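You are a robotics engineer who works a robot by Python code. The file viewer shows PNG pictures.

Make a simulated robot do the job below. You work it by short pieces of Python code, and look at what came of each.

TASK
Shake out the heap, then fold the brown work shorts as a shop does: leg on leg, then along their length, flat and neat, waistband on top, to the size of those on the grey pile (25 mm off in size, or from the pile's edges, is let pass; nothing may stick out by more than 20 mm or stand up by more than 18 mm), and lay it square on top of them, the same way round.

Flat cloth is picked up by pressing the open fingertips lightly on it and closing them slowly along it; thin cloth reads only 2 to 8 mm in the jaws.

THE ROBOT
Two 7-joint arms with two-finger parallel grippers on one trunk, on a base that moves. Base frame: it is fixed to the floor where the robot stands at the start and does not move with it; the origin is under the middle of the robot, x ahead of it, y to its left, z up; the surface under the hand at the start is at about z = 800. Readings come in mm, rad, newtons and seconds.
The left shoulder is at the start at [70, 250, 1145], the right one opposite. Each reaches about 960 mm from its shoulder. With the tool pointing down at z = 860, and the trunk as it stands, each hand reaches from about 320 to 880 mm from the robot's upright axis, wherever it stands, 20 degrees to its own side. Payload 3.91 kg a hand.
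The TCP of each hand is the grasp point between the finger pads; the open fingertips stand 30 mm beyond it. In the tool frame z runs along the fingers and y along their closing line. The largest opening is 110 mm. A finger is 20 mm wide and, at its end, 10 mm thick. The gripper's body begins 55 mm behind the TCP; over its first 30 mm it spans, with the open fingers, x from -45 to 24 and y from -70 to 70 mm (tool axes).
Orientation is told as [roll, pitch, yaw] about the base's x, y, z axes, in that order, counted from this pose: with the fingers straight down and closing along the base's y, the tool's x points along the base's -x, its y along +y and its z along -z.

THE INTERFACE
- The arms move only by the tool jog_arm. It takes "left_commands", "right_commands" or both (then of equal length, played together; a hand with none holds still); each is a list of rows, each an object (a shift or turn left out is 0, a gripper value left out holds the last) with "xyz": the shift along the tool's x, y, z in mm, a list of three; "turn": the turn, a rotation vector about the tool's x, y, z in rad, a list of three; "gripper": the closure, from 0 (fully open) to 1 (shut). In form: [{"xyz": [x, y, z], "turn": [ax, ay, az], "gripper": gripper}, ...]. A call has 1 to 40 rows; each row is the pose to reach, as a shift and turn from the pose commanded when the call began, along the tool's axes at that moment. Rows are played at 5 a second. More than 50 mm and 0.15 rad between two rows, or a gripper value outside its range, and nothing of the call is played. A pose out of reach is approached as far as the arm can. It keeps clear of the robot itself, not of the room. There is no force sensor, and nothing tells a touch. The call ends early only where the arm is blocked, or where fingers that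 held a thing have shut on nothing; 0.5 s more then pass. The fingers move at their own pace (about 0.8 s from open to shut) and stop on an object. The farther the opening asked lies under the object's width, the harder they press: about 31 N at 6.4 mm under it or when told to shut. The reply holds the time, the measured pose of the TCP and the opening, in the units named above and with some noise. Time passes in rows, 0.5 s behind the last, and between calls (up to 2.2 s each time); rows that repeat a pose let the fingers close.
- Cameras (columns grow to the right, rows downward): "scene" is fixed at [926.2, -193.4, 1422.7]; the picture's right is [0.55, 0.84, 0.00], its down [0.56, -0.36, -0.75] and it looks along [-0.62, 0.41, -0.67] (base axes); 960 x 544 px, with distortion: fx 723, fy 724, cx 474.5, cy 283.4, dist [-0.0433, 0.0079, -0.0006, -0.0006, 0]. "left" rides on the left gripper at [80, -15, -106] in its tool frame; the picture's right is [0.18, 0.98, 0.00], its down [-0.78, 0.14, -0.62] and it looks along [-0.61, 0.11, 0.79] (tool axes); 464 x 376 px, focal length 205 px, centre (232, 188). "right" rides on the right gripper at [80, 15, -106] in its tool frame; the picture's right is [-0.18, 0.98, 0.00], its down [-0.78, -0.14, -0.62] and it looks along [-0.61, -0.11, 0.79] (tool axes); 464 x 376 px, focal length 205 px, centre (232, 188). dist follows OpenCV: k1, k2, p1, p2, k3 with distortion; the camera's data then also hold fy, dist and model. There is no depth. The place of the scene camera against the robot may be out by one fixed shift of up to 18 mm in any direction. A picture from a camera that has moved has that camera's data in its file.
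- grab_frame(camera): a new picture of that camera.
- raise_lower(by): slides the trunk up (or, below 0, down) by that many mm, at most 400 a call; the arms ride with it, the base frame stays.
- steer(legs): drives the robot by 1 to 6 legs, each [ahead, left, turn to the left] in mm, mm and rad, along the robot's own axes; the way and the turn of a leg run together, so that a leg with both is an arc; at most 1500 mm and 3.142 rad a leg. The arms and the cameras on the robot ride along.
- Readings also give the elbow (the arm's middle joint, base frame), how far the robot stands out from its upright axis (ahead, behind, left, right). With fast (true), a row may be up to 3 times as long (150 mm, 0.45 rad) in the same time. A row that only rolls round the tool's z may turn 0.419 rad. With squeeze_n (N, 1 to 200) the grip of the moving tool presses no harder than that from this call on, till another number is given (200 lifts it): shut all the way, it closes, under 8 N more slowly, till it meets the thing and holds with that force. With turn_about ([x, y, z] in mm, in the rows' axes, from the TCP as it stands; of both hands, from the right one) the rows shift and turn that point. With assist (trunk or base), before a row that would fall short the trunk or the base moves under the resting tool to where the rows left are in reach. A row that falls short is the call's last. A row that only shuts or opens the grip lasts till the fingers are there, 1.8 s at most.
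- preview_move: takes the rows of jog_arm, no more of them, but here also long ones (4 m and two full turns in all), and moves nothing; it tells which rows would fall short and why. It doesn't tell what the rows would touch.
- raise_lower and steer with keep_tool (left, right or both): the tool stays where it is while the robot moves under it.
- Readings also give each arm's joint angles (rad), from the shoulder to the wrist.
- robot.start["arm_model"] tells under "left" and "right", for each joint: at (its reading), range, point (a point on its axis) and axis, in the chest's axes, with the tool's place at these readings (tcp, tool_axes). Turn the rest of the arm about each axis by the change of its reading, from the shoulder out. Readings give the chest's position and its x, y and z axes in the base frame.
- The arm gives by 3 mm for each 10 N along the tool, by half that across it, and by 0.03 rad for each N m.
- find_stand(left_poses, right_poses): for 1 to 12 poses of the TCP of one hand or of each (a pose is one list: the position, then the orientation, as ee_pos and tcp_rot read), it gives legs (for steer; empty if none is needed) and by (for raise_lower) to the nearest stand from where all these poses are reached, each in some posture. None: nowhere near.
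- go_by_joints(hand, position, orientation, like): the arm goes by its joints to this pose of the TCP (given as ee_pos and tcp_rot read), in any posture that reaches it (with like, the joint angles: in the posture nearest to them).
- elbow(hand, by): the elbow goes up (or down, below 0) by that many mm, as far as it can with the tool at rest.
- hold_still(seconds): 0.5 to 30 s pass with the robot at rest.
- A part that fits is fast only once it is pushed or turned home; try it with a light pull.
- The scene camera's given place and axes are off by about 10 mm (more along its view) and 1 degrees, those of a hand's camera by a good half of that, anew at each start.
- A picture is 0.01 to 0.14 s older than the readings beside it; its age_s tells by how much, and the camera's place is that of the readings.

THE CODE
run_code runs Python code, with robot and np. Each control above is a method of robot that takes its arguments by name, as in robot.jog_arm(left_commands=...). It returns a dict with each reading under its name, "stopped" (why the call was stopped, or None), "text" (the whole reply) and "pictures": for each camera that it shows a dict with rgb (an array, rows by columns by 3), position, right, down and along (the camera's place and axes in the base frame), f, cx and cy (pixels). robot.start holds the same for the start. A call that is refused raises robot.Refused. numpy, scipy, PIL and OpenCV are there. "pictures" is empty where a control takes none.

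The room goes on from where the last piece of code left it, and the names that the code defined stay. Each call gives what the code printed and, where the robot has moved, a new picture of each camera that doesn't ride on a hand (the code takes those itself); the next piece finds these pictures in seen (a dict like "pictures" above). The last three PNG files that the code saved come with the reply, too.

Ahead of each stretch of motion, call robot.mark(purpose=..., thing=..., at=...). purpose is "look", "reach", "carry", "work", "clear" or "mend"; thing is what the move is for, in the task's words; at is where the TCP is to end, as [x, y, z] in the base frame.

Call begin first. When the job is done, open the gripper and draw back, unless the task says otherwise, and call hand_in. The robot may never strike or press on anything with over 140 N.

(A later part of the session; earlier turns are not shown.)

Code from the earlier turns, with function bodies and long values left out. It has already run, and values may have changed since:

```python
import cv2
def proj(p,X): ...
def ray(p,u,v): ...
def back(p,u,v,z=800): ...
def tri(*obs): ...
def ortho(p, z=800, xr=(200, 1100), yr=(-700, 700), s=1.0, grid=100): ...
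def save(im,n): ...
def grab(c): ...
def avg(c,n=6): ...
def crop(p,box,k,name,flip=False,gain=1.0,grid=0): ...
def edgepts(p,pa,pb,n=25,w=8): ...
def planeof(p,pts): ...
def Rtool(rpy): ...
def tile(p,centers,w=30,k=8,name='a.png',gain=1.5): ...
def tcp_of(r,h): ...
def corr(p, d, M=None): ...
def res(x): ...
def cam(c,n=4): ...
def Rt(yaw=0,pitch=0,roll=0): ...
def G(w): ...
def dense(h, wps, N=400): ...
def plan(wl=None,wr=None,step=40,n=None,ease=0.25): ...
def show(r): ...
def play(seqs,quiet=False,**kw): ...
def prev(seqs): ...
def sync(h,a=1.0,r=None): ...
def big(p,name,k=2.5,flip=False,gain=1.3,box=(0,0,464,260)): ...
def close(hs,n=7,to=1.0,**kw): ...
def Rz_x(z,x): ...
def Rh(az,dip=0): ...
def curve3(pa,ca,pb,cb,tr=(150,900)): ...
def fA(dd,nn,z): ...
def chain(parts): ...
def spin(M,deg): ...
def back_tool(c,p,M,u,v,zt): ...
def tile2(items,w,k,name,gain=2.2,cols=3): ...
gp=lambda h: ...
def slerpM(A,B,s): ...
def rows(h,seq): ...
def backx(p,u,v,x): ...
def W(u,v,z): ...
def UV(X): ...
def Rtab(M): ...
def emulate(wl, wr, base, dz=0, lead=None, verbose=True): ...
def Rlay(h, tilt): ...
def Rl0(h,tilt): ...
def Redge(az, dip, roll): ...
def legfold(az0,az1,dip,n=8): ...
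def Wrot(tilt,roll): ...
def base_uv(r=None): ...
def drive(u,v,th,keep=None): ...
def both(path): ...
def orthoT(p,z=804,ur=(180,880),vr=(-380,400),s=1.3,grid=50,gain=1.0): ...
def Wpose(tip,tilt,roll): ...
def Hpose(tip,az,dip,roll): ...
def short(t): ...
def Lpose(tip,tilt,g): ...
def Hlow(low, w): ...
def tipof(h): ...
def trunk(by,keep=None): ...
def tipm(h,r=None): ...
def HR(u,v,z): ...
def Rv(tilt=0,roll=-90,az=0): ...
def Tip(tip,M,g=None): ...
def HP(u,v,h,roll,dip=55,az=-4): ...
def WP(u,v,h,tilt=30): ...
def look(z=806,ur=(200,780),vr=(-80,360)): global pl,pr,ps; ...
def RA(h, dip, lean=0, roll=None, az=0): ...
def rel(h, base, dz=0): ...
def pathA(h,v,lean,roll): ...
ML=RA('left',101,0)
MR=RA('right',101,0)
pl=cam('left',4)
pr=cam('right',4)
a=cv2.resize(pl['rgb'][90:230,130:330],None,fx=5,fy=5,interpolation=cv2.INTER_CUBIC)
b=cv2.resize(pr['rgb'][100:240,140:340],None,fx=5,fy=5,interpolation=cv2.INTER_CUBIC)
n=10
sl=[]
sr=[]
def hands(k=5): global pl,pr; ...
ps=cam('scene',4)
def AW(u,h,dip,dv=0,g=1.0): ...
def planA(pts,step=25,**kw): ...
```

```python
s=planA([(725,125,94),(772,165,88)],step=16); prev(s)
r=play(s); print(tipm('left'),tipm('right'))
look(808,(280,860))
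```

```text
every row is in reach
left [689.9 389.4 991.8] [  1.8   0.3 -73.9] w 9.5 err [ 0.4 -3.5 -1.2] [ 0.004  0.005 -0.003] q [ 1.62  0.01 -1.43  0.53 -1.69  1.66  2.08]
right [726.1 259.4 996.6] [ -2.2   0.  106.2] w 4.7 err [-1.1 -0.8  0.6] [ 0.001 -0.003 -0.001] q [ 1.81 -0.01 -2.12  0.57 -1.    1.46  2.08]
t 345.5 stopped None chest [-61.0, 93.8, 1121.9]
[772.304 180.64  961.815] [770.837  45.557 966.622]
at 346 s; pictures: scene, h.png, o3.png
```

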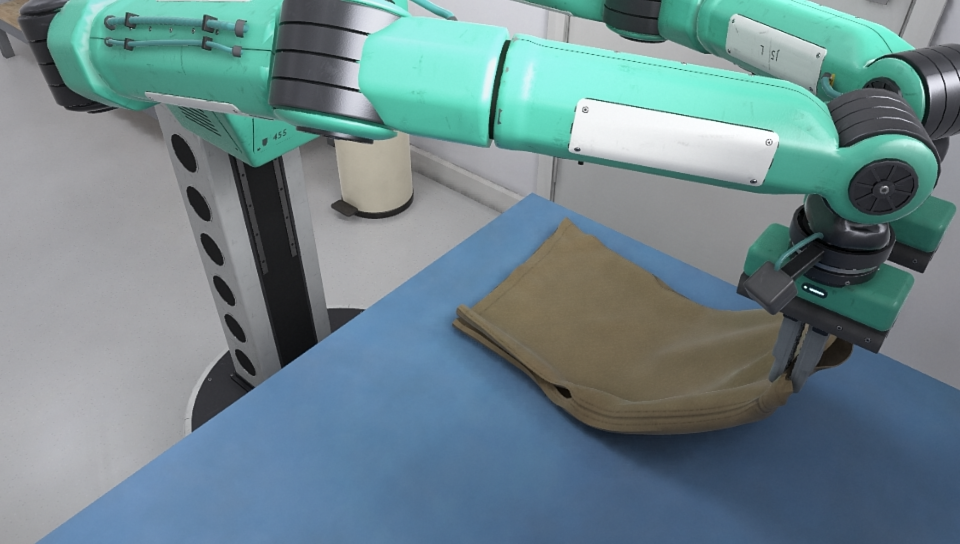

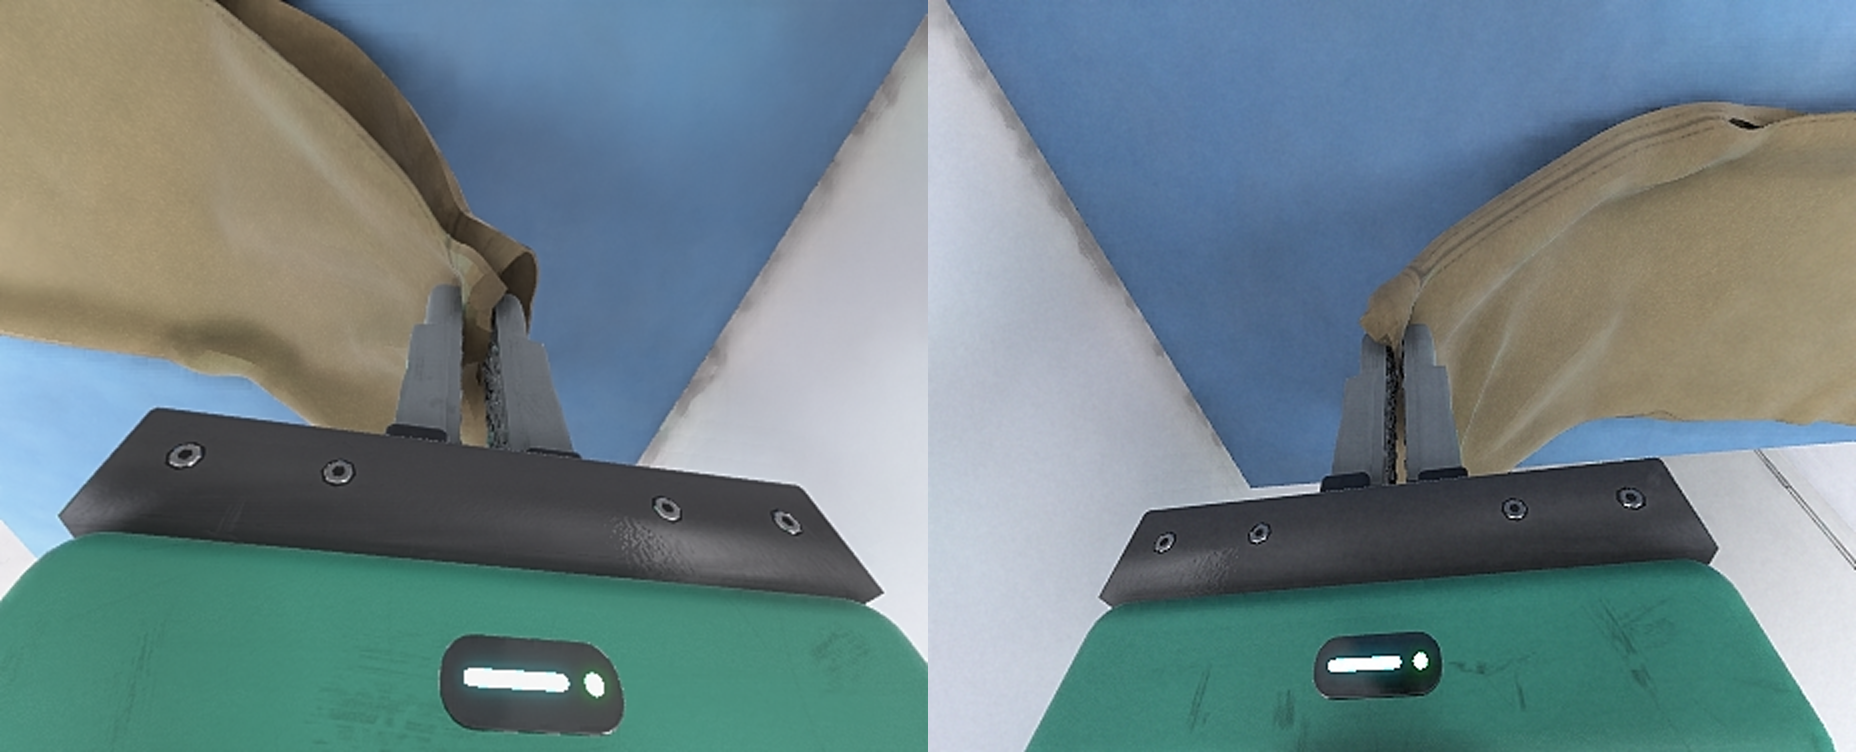

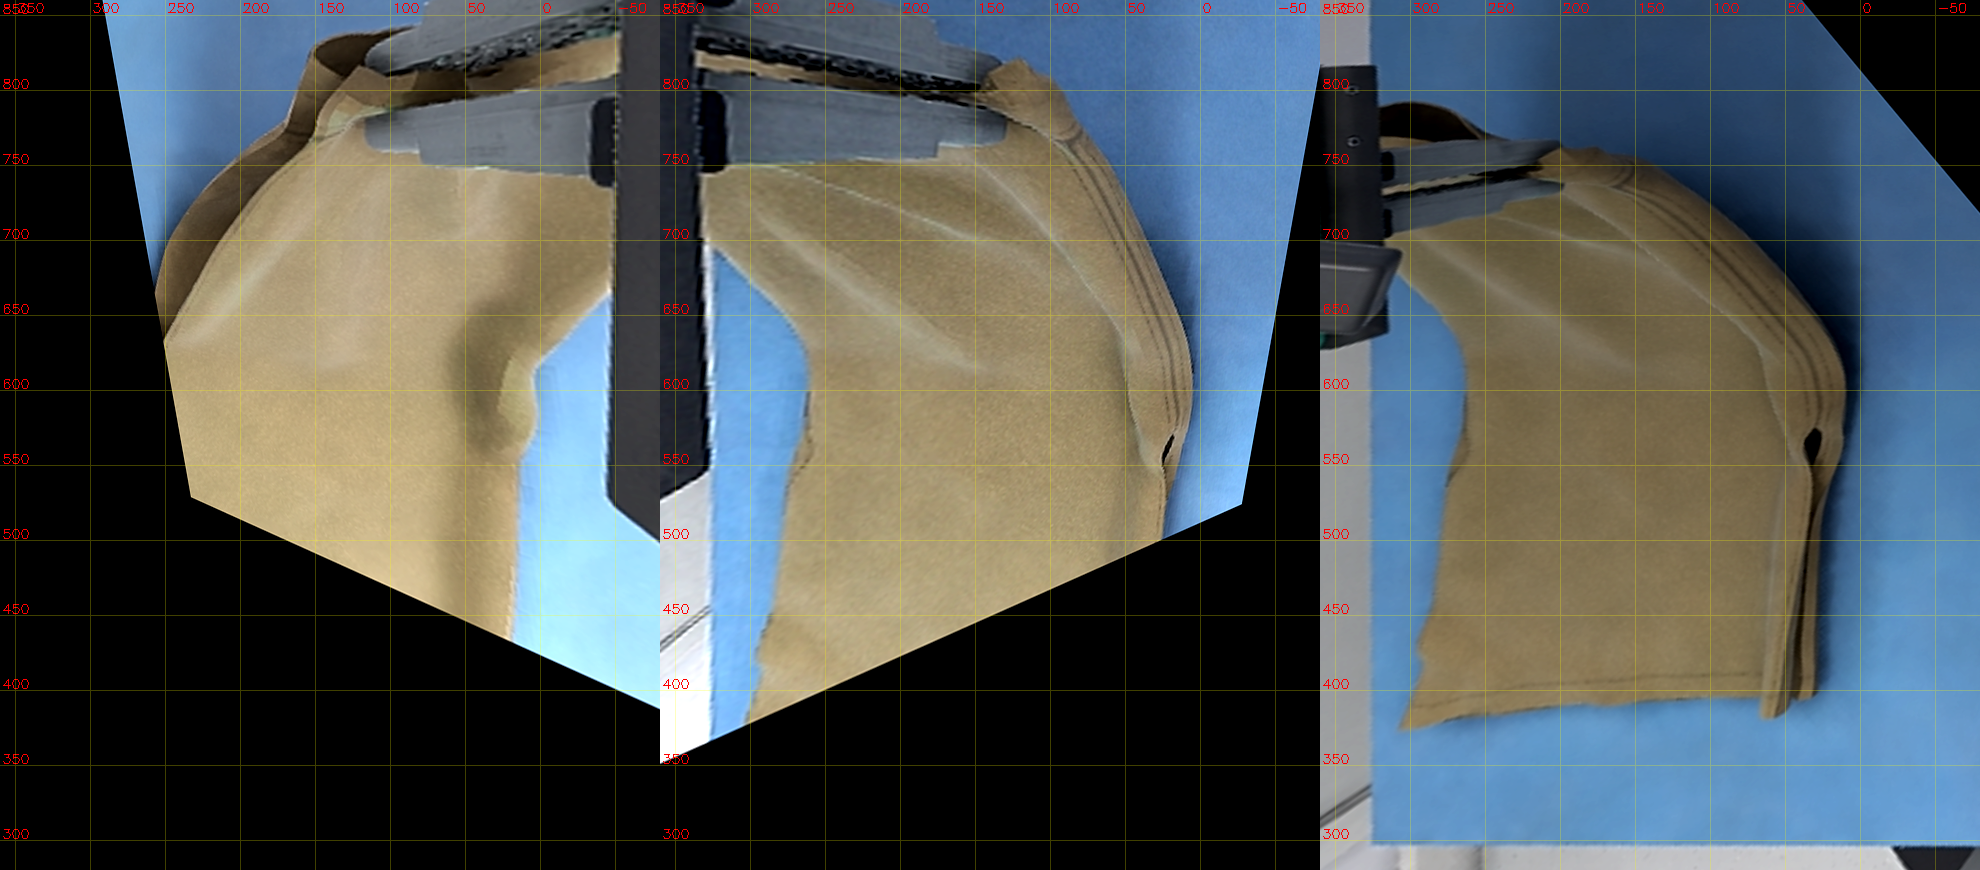

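```python
ps=cam('scene',8)
crop(ps,(440,280,660,445),6,'c.png',gain=1.8,grid=10)
crop(ps,(500,200,720,330),6,'c2.png',gain=1.8,grid=10)
```

```text
at 346 s; pictures: c.png, c2.png
```

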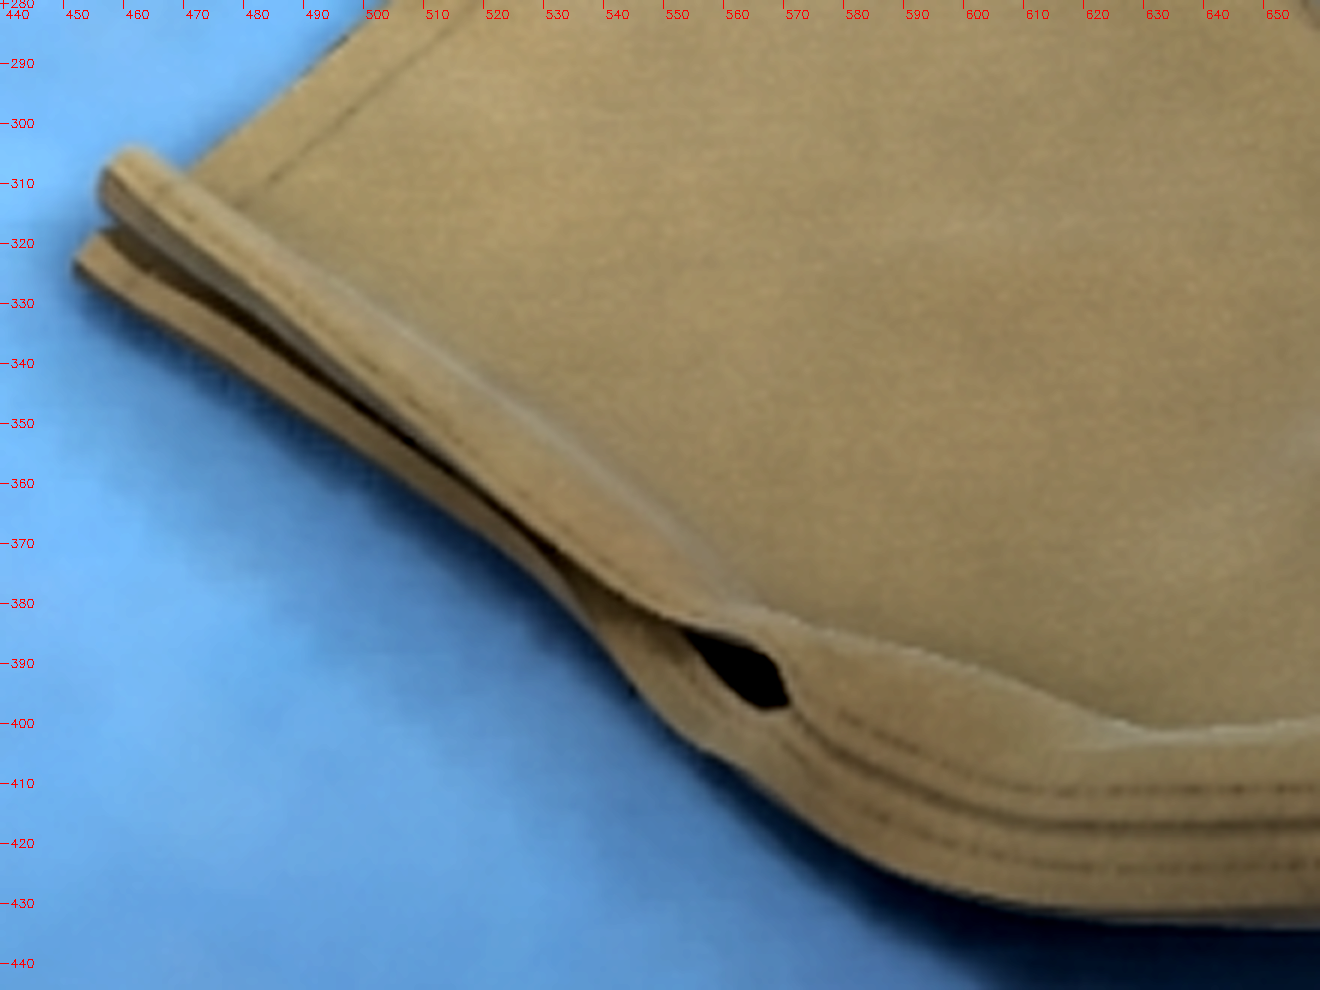

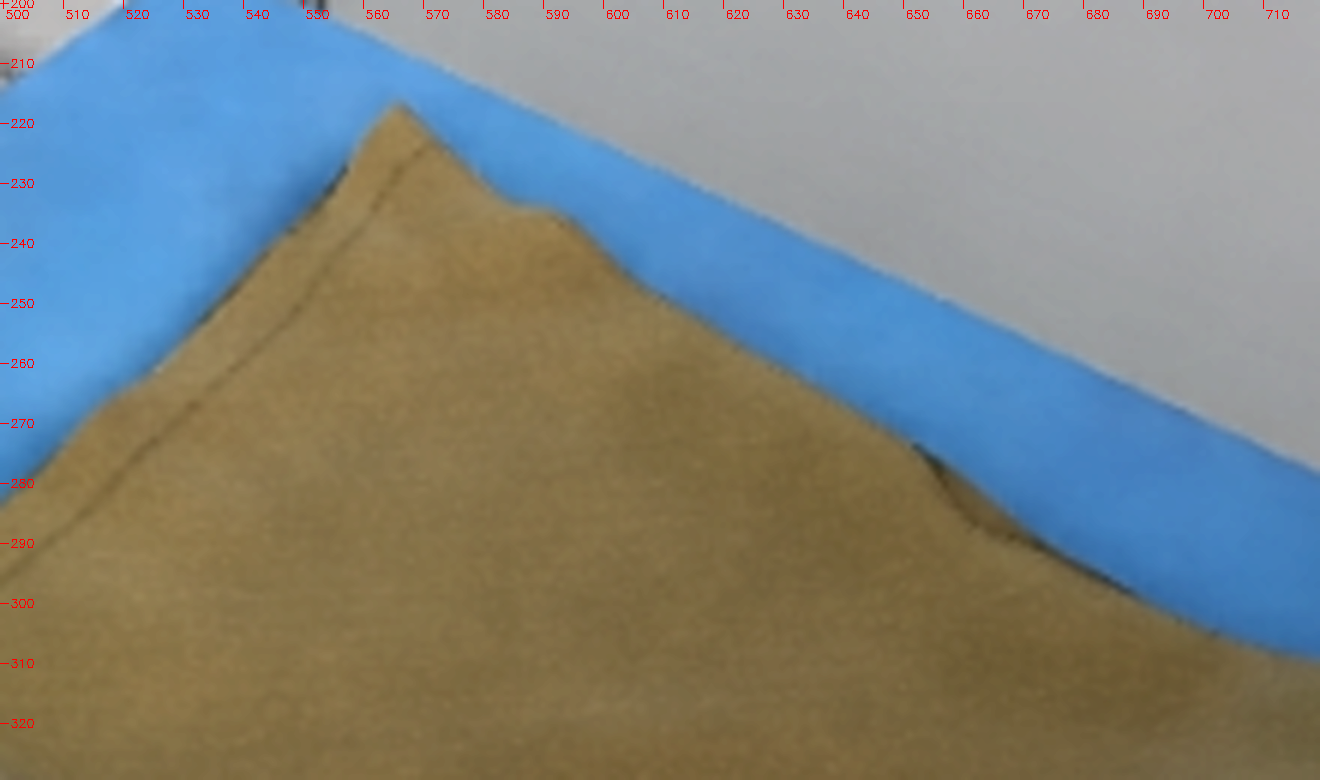

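```python
s1=planA([(768,212,85)],step=16)
r=play(s1,quiet=True); ps=cam('scene',3); a=orthoT(ps,808,(280,860),(-80,360),1.5,50,1.4)
q=[proj(ps,W(u,v,806)) for u,v in [(425,60)]]
s=planA([(700,216,85),(640,214,85),(560,186,82),(490,146,80)],step=20); prev(s)
save(a,'o3.png'); print(tipm('left'),tipm('right'))
```

```text
every row is in reach
[ 767.925  180.452 1008.489] [ 766.916   45.093 1012.614]
at 347 s; pictures: scene, o3.png
```

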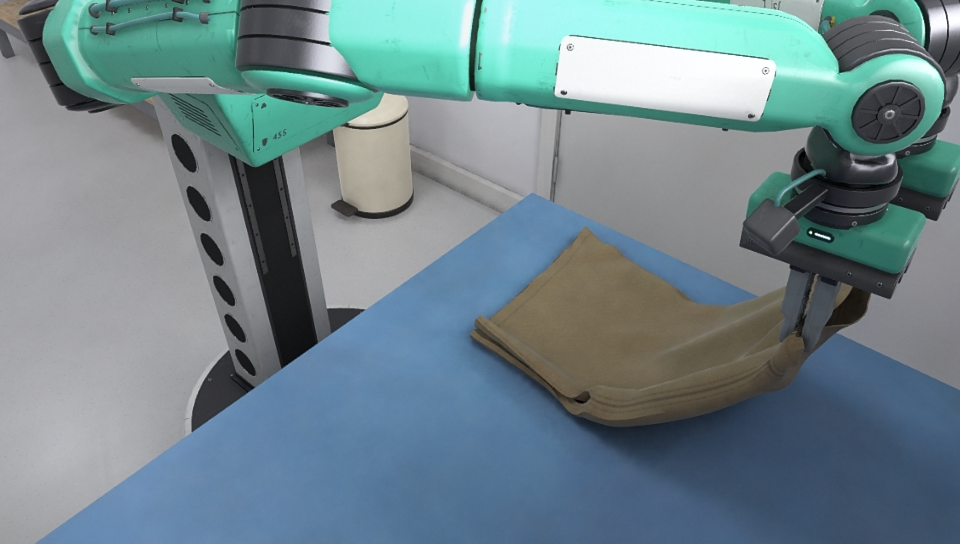

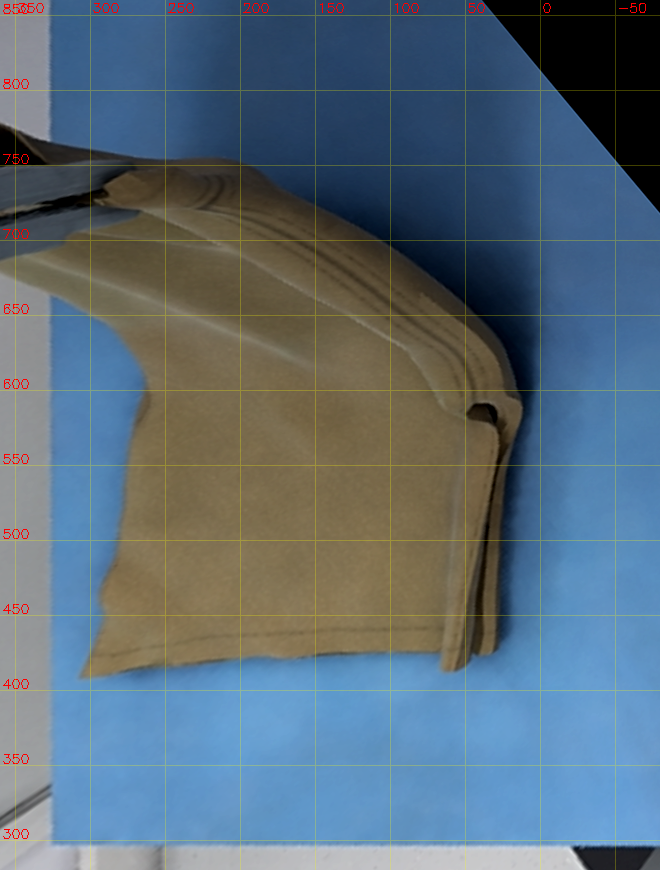

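```python
r=play(s); print(tipm('left'),tipm('right'))
look(810,(300,760))
```

```text
left [414.2 311.  973.7] [  9.5   0.5 -74. ] w 9.3 err [-0.6 -1.7  0.2] [ 0.006  0.011 -0.004] q [ 1.52  0.52 -1.41  1.98 -1.72  1.7   2.99]
right [451.8 180.5 974.7] [-10.4  -0.1 106.3] w 4.7 err [-0.7  0.5 -1.8] [ 0.004 -0.007  0.   ] q [ 2.26  0.32 -2.26  1.99 -1.26  0.94  2.97]
t 352.6 stopped None chest [-62.6, 93.8, 1122.3]
[489.708 182.73  944.114] [489.708  46.736 945.196]
at 353 s; pictures: scene, h.png, o3.png
```

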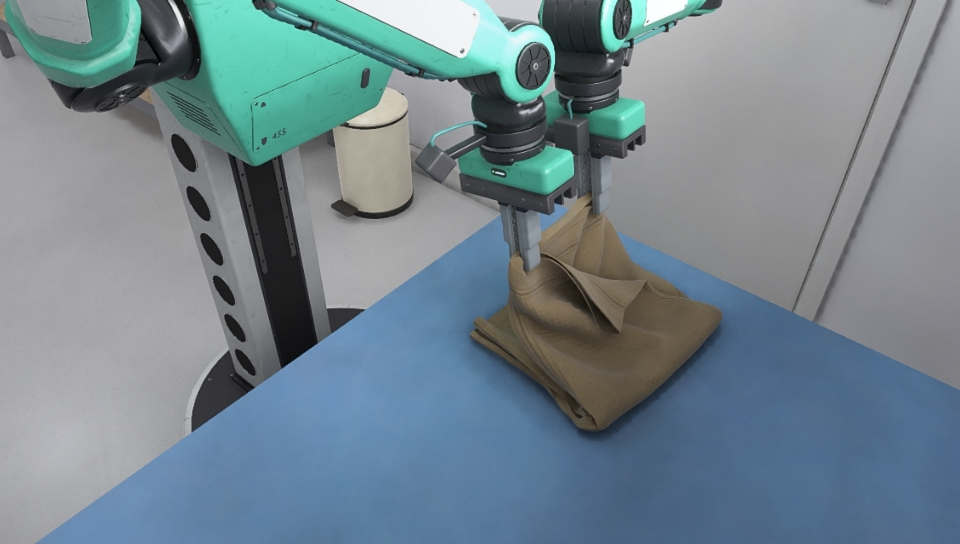

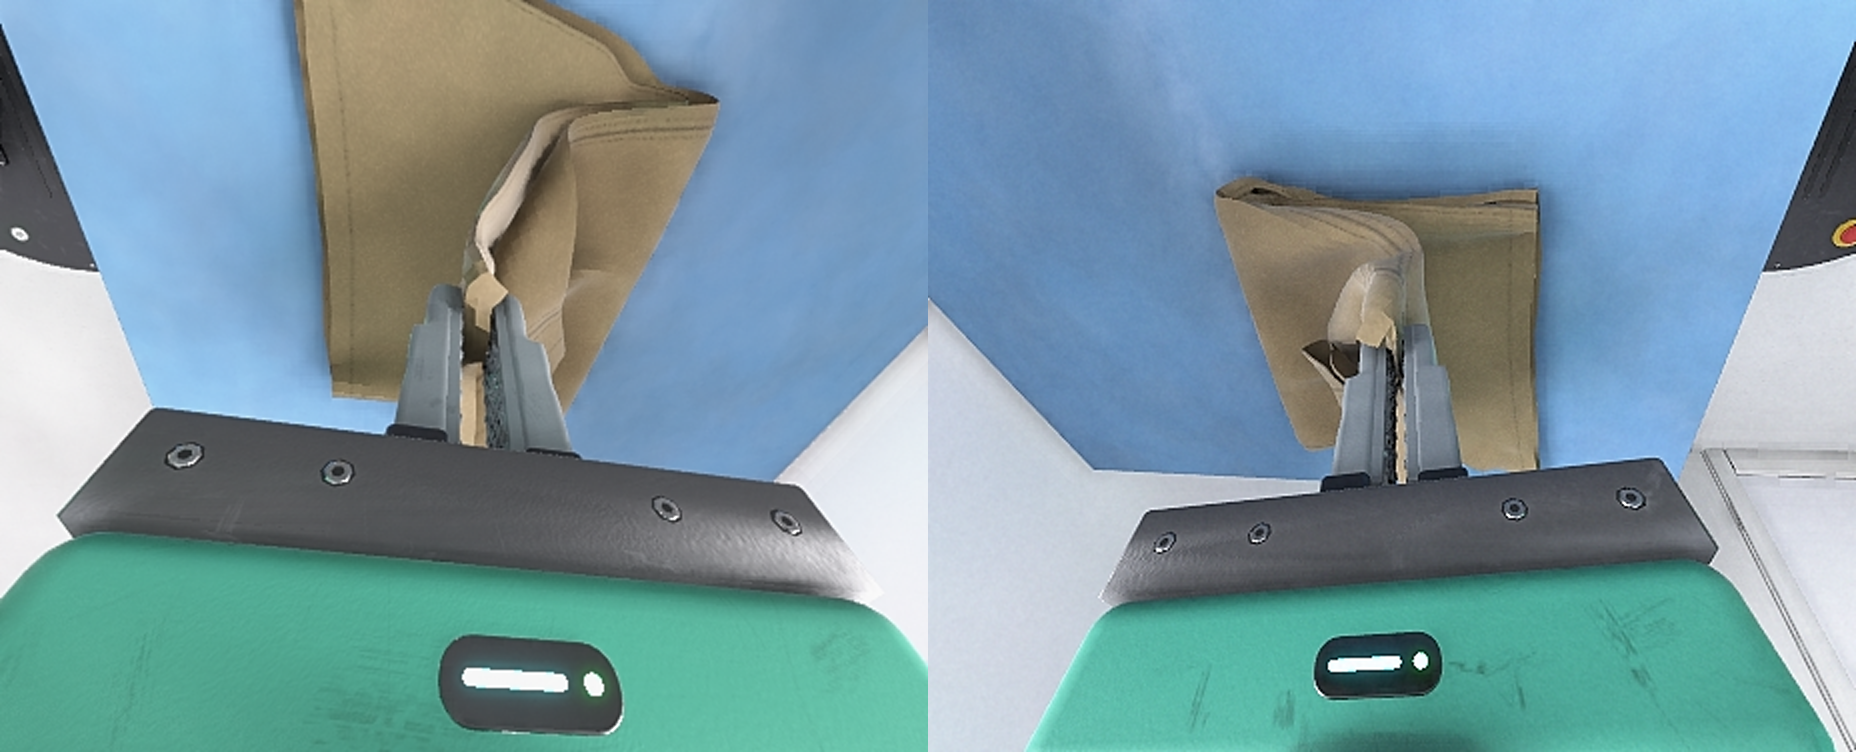

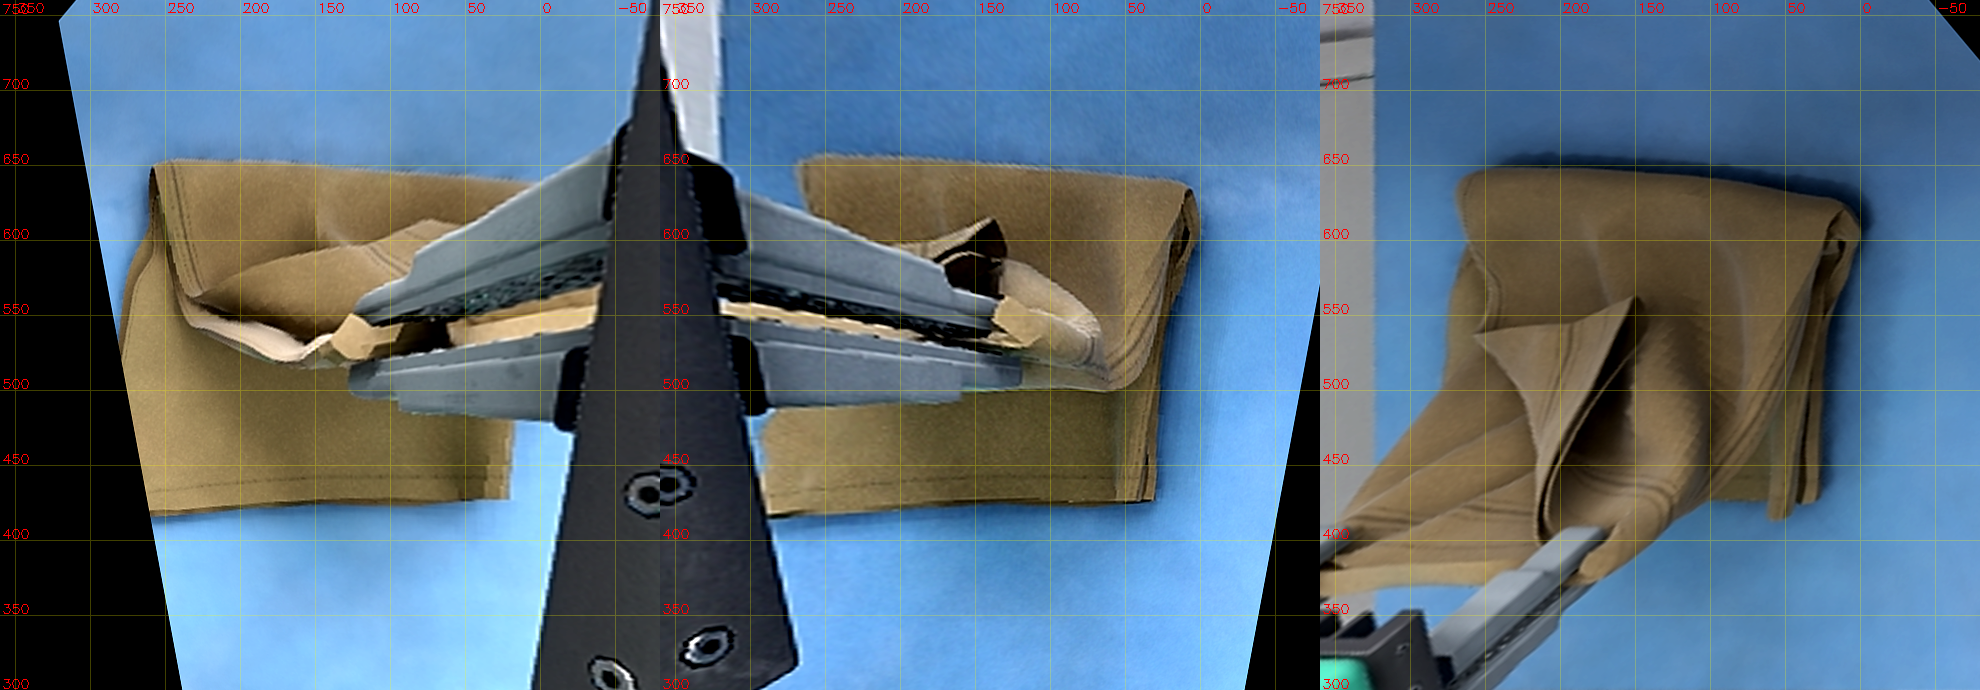

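```python
ps=cam('scene',8); pr=cam('right',5); pl=cam('left',5)
crop(ps,(460,180,740,445),4,'c.png',gain=1.8,grid=10)
crop(pr,(130,70,330,250),5,'c2.png',gain=1.5,grid=10)
crop(pl,(190,30,390,220),5,'c3.png',gain=1.5,grid=10)
for pts in ([(445,130,78),(410,70,76),(390,35,75)],):
    s=planA(pts,step=16); prev(s)
```

```text
left hand would fall short: row 7, 8, 9, 10, 11, 12, 13, 14 (row 7: joint 3, 7 at its end (1 is at the shoulder); short by 9.0 mm and 0.017 rad; another posture of the arm reaches the last pose; with assist the robot looks for a place from which the rows are in reach)
right hand would fall short: row 7, 8, 9, 10, 11, 12, 13, 14 (row 7: joint 3, 7 at its end (1 is at the shoulder); short by 14.0 mm and 0.017 rad; another posture of the arm reaches the last pose; with assist the robot looks for a place from which the rows are in reach)
at 353 s; pictures: scene, c.png, c2.png, c3.png
```

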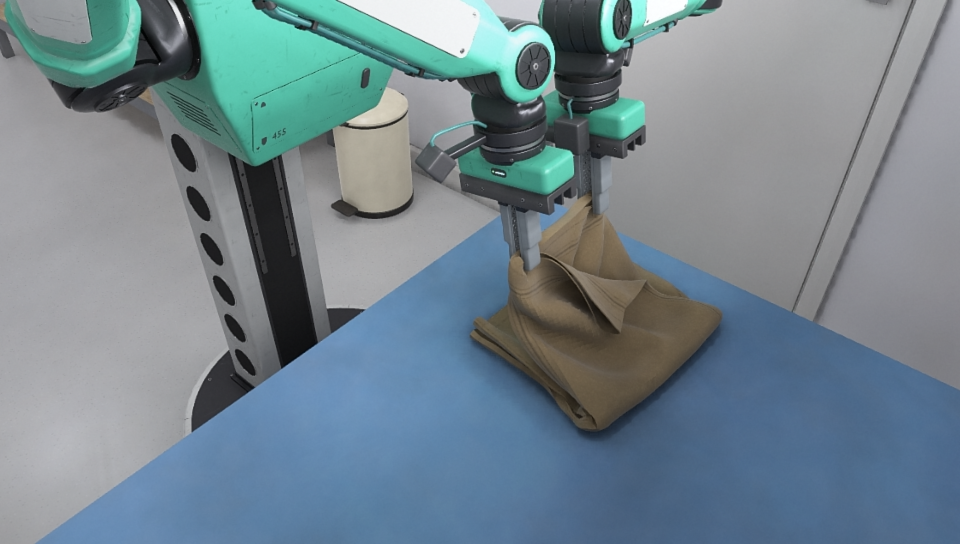

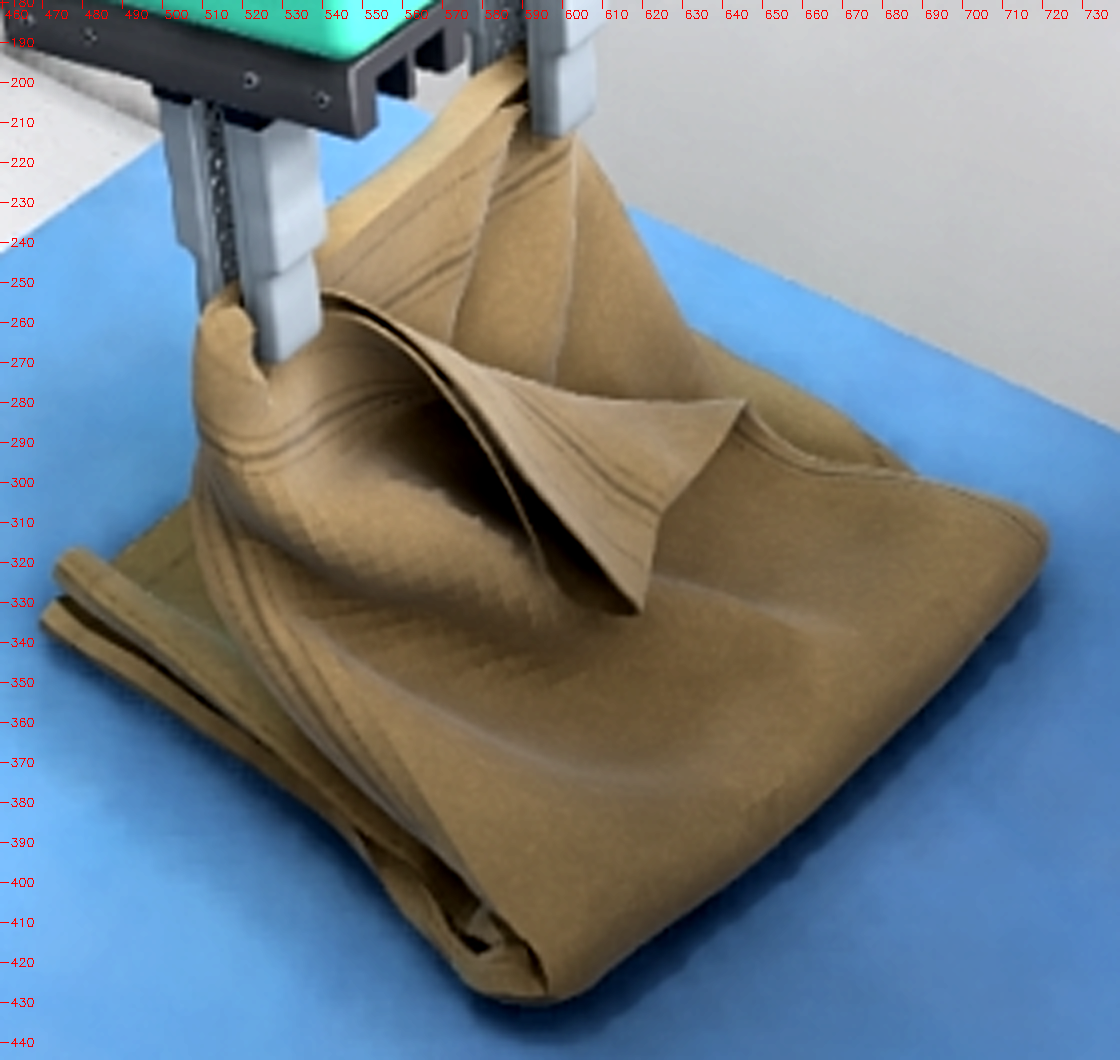

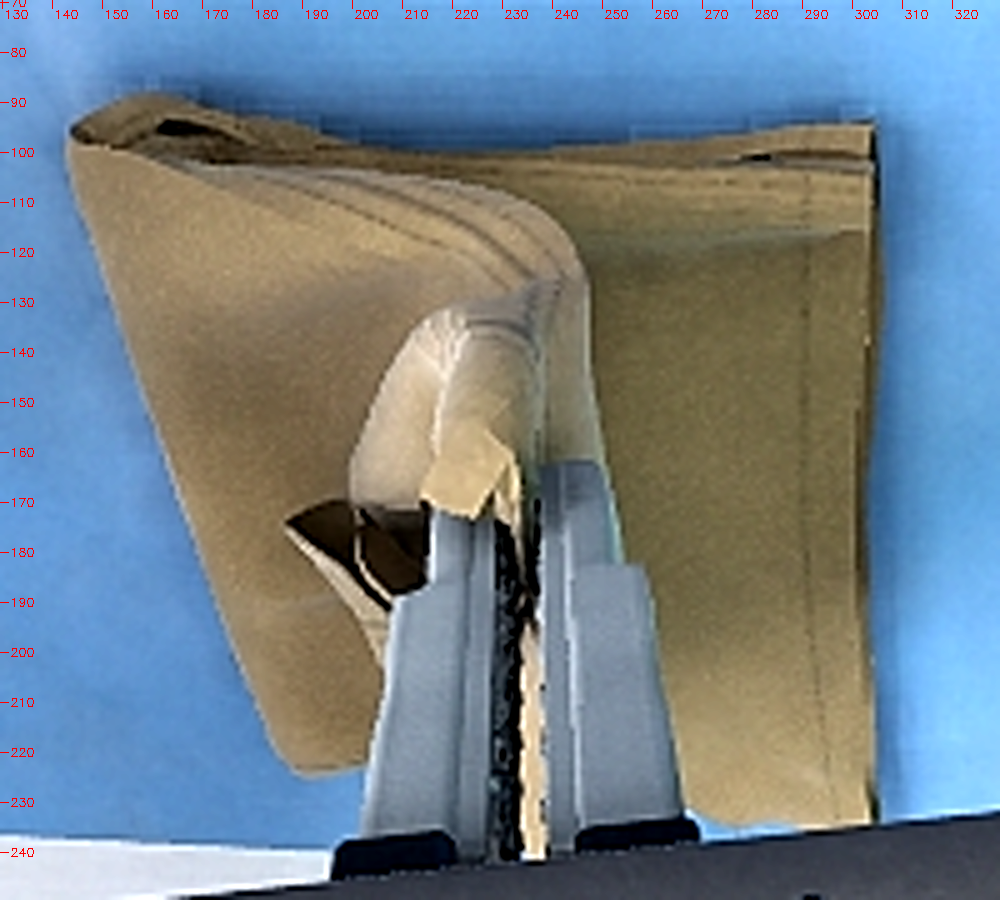

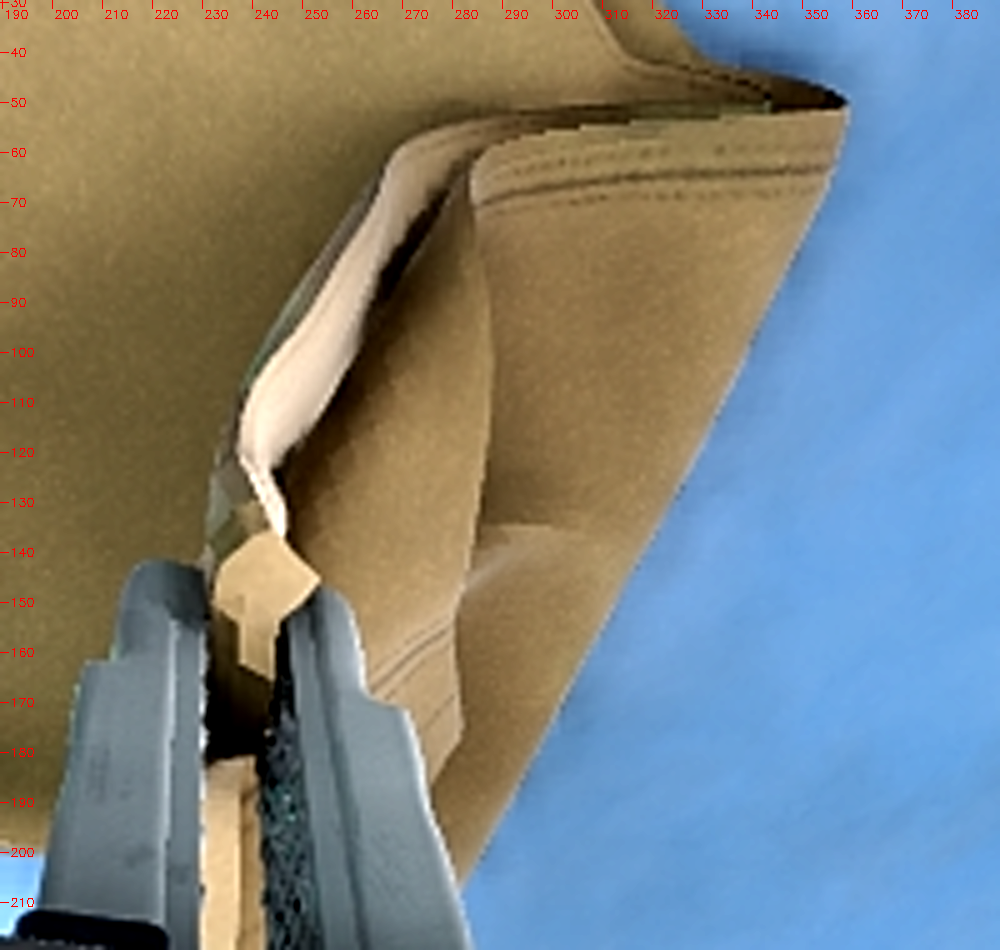

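```python
X,e=tri((ps,619,332),(pr,187,174)); print('flap tip',UV(X).round(),e)
X,e=tri((ps,645,280),(pl,283,63)); print('flap root',UV(X).round(),e)
drive(-125,110,0,keep='both'); print(tipm('left'),tipm('right'))
s=planA([(448,130,76)],step=10); 
sq,ok=chain([dict(wl=[AW(448,130,76)[0]],wr=[AW(448,130,76)[1]],step=10),dict(wl=[AW(410,70,70)[0],AW(388,32,62)[0]],wr=[AW(410,70,70)[1],AW(388,32,62)[1]],step=14)])
if ok:
    r=play(s); look(812,(300,760))
```

```text
flap tip [583. 104. 860.] [array([-0.1,  0.1]), array([-0. ,  0.1])]
flap root [549. 233. 833.] [array([ 2.1, -0.3]), array([-2.5,  1.2])]
base [-128.9  108.4   -0.3] [-154.1, 67.9, 0.279] None
left uv [487. 183. 973.] 9.3
right uv [485.7  45.4 976.3] 4.7
[491.001 181.539 943.633] [490.554  46.125 944.99 ]
every row is in reach
left [371.5 299.3 958.3] [ 13.3   0.3 -74. ] w 9.3 err [-1.  -1.1  1.2] [ 0.001  0.013 -0.005] q [ 1.5   0.52 -1.43  1.9  -1.83  1.65  2.92]
right [409.9 167.8 958.5] [-14.3  -0.1 106.2] w 4.7 err [-0.3  0.1 -1.6] [ 0.003 -0.005 -0.002] q [ 2.21  0.28 -2.28  1.89 -1.35  0.91  2.96]
t 357.1 stopped None chest [-146.5, 68.9, 1122.4]
at 357 s; pictures: scene, h.png, o3.png
```

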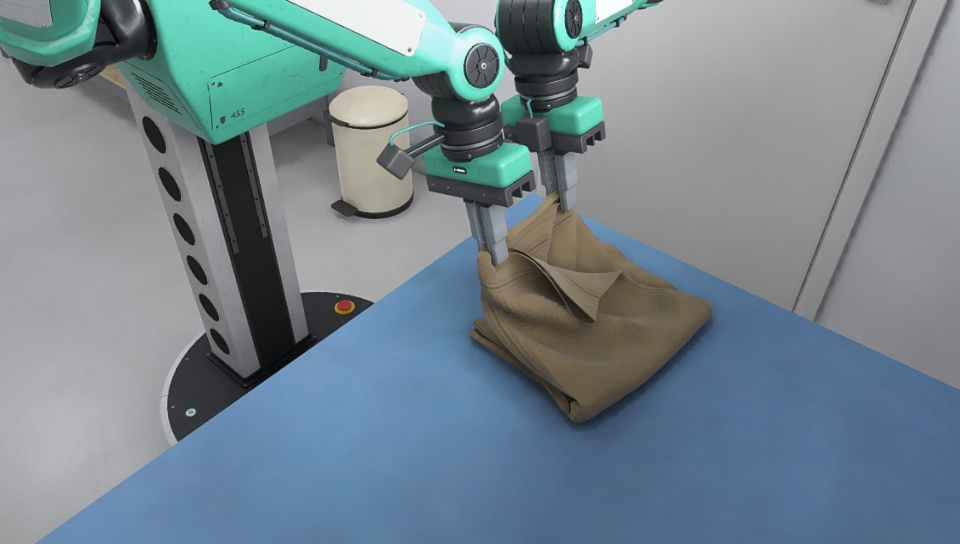

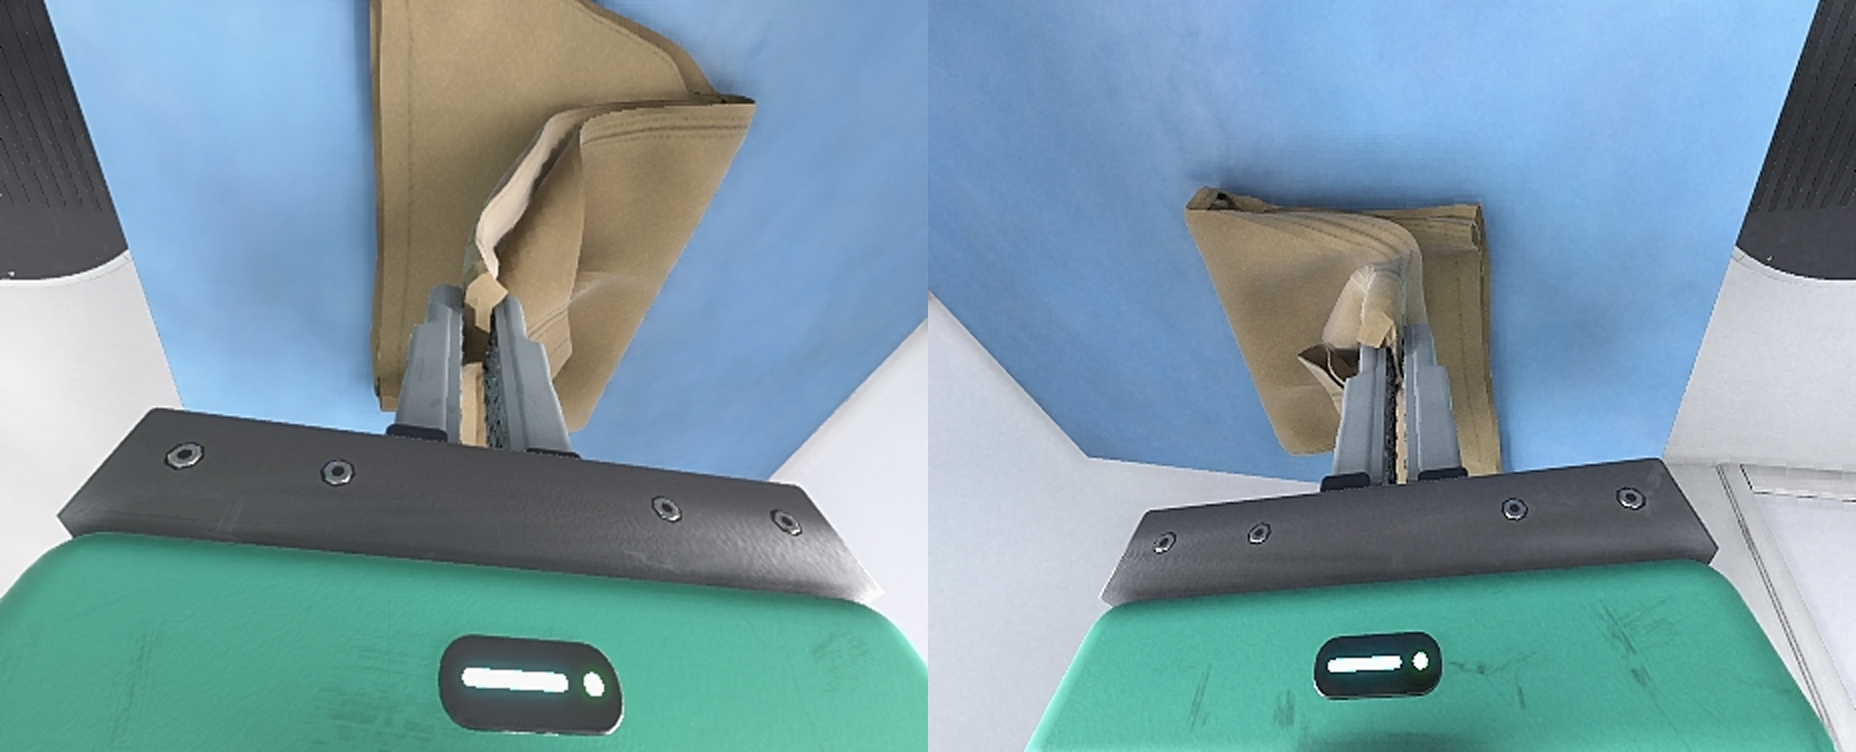

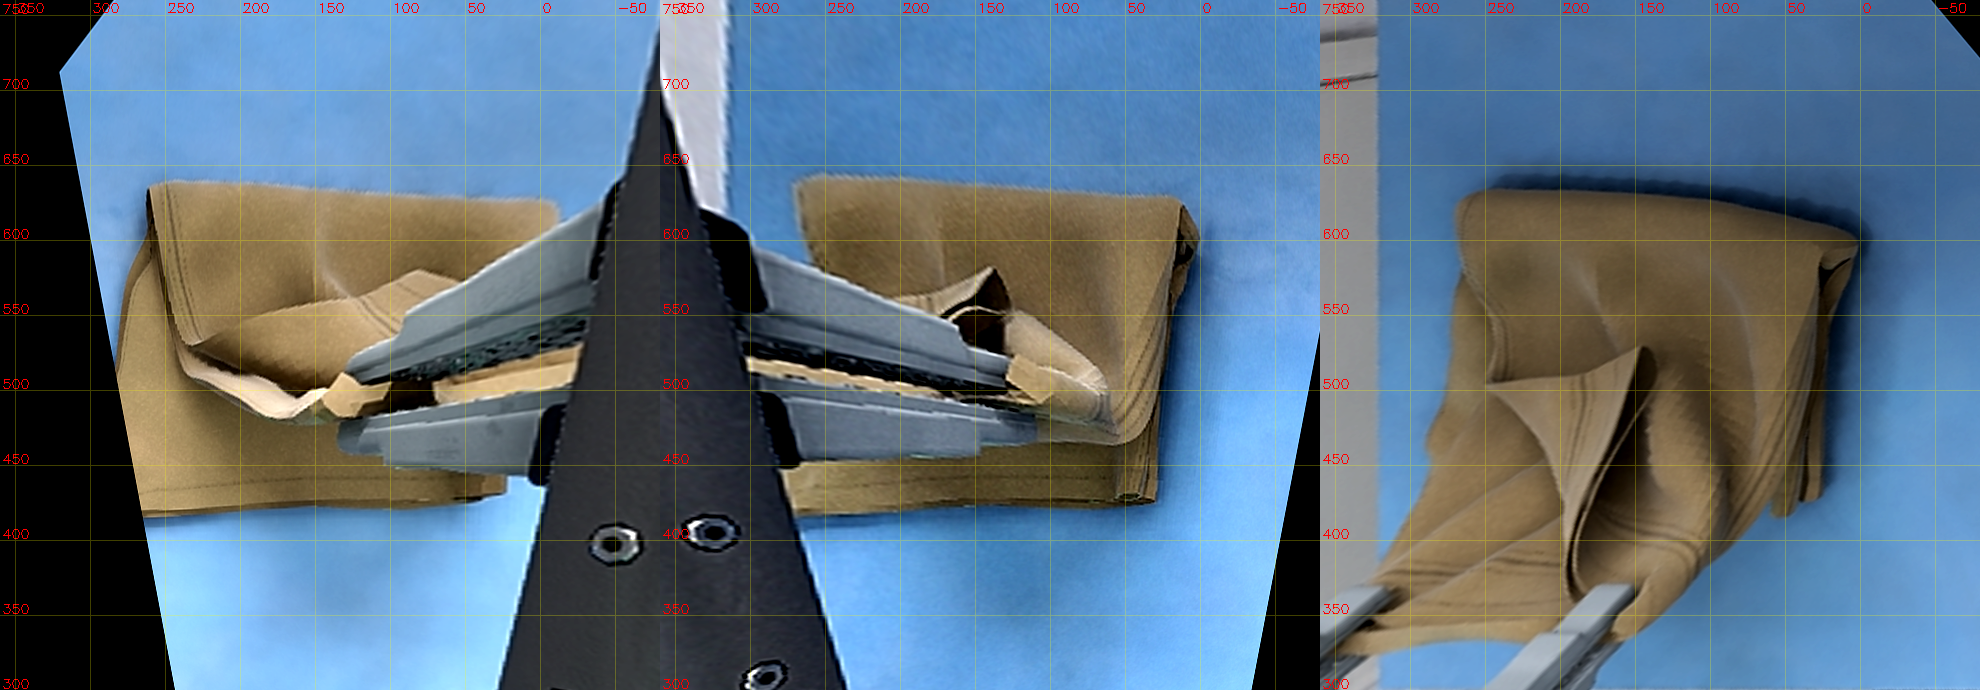

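```python
def LA(u,v,h,dip,lean=0,g=1.0,roll=None): return Tip((u,v,800+h),RA('left',dip,lean,roll),g)
def RAp(u,v,h,dip,lean=0,g=1.0,roll=None): return Tip((u,v,800+h),RA('right',dip,lean,roll),g)
s=plan(wl=[LA(420,176,112,72)],wr=[RAp(432,38,112,72)],step=9); prev(s)
r=play(s); look(812,(300,760))
```

```text
every row is in reach
left [344.1 282.8 941.9] [ 17.2   0.4 -74.1] w 8.1 err [-0.9 -1.2  1.4] [ 0.003  0.016 -0.006] q [ 1.42  0.52 -1.4   2.02 -1.95  1.69  3.01]
right [394.2 155.2 938.8] [-18.6   0.  106.3] w 4.7 err [-0.9  0.3 -1.7] [ 0.003 -0.01   0.   ] q [ 1.48  0.52 -1.47  2.   -1.95  1.61  3.02]
t 359.5 stopped None chest [-146.4, 68.7, 1123.5]
at 359 s; pictures: scene, h.png, o3.png
```

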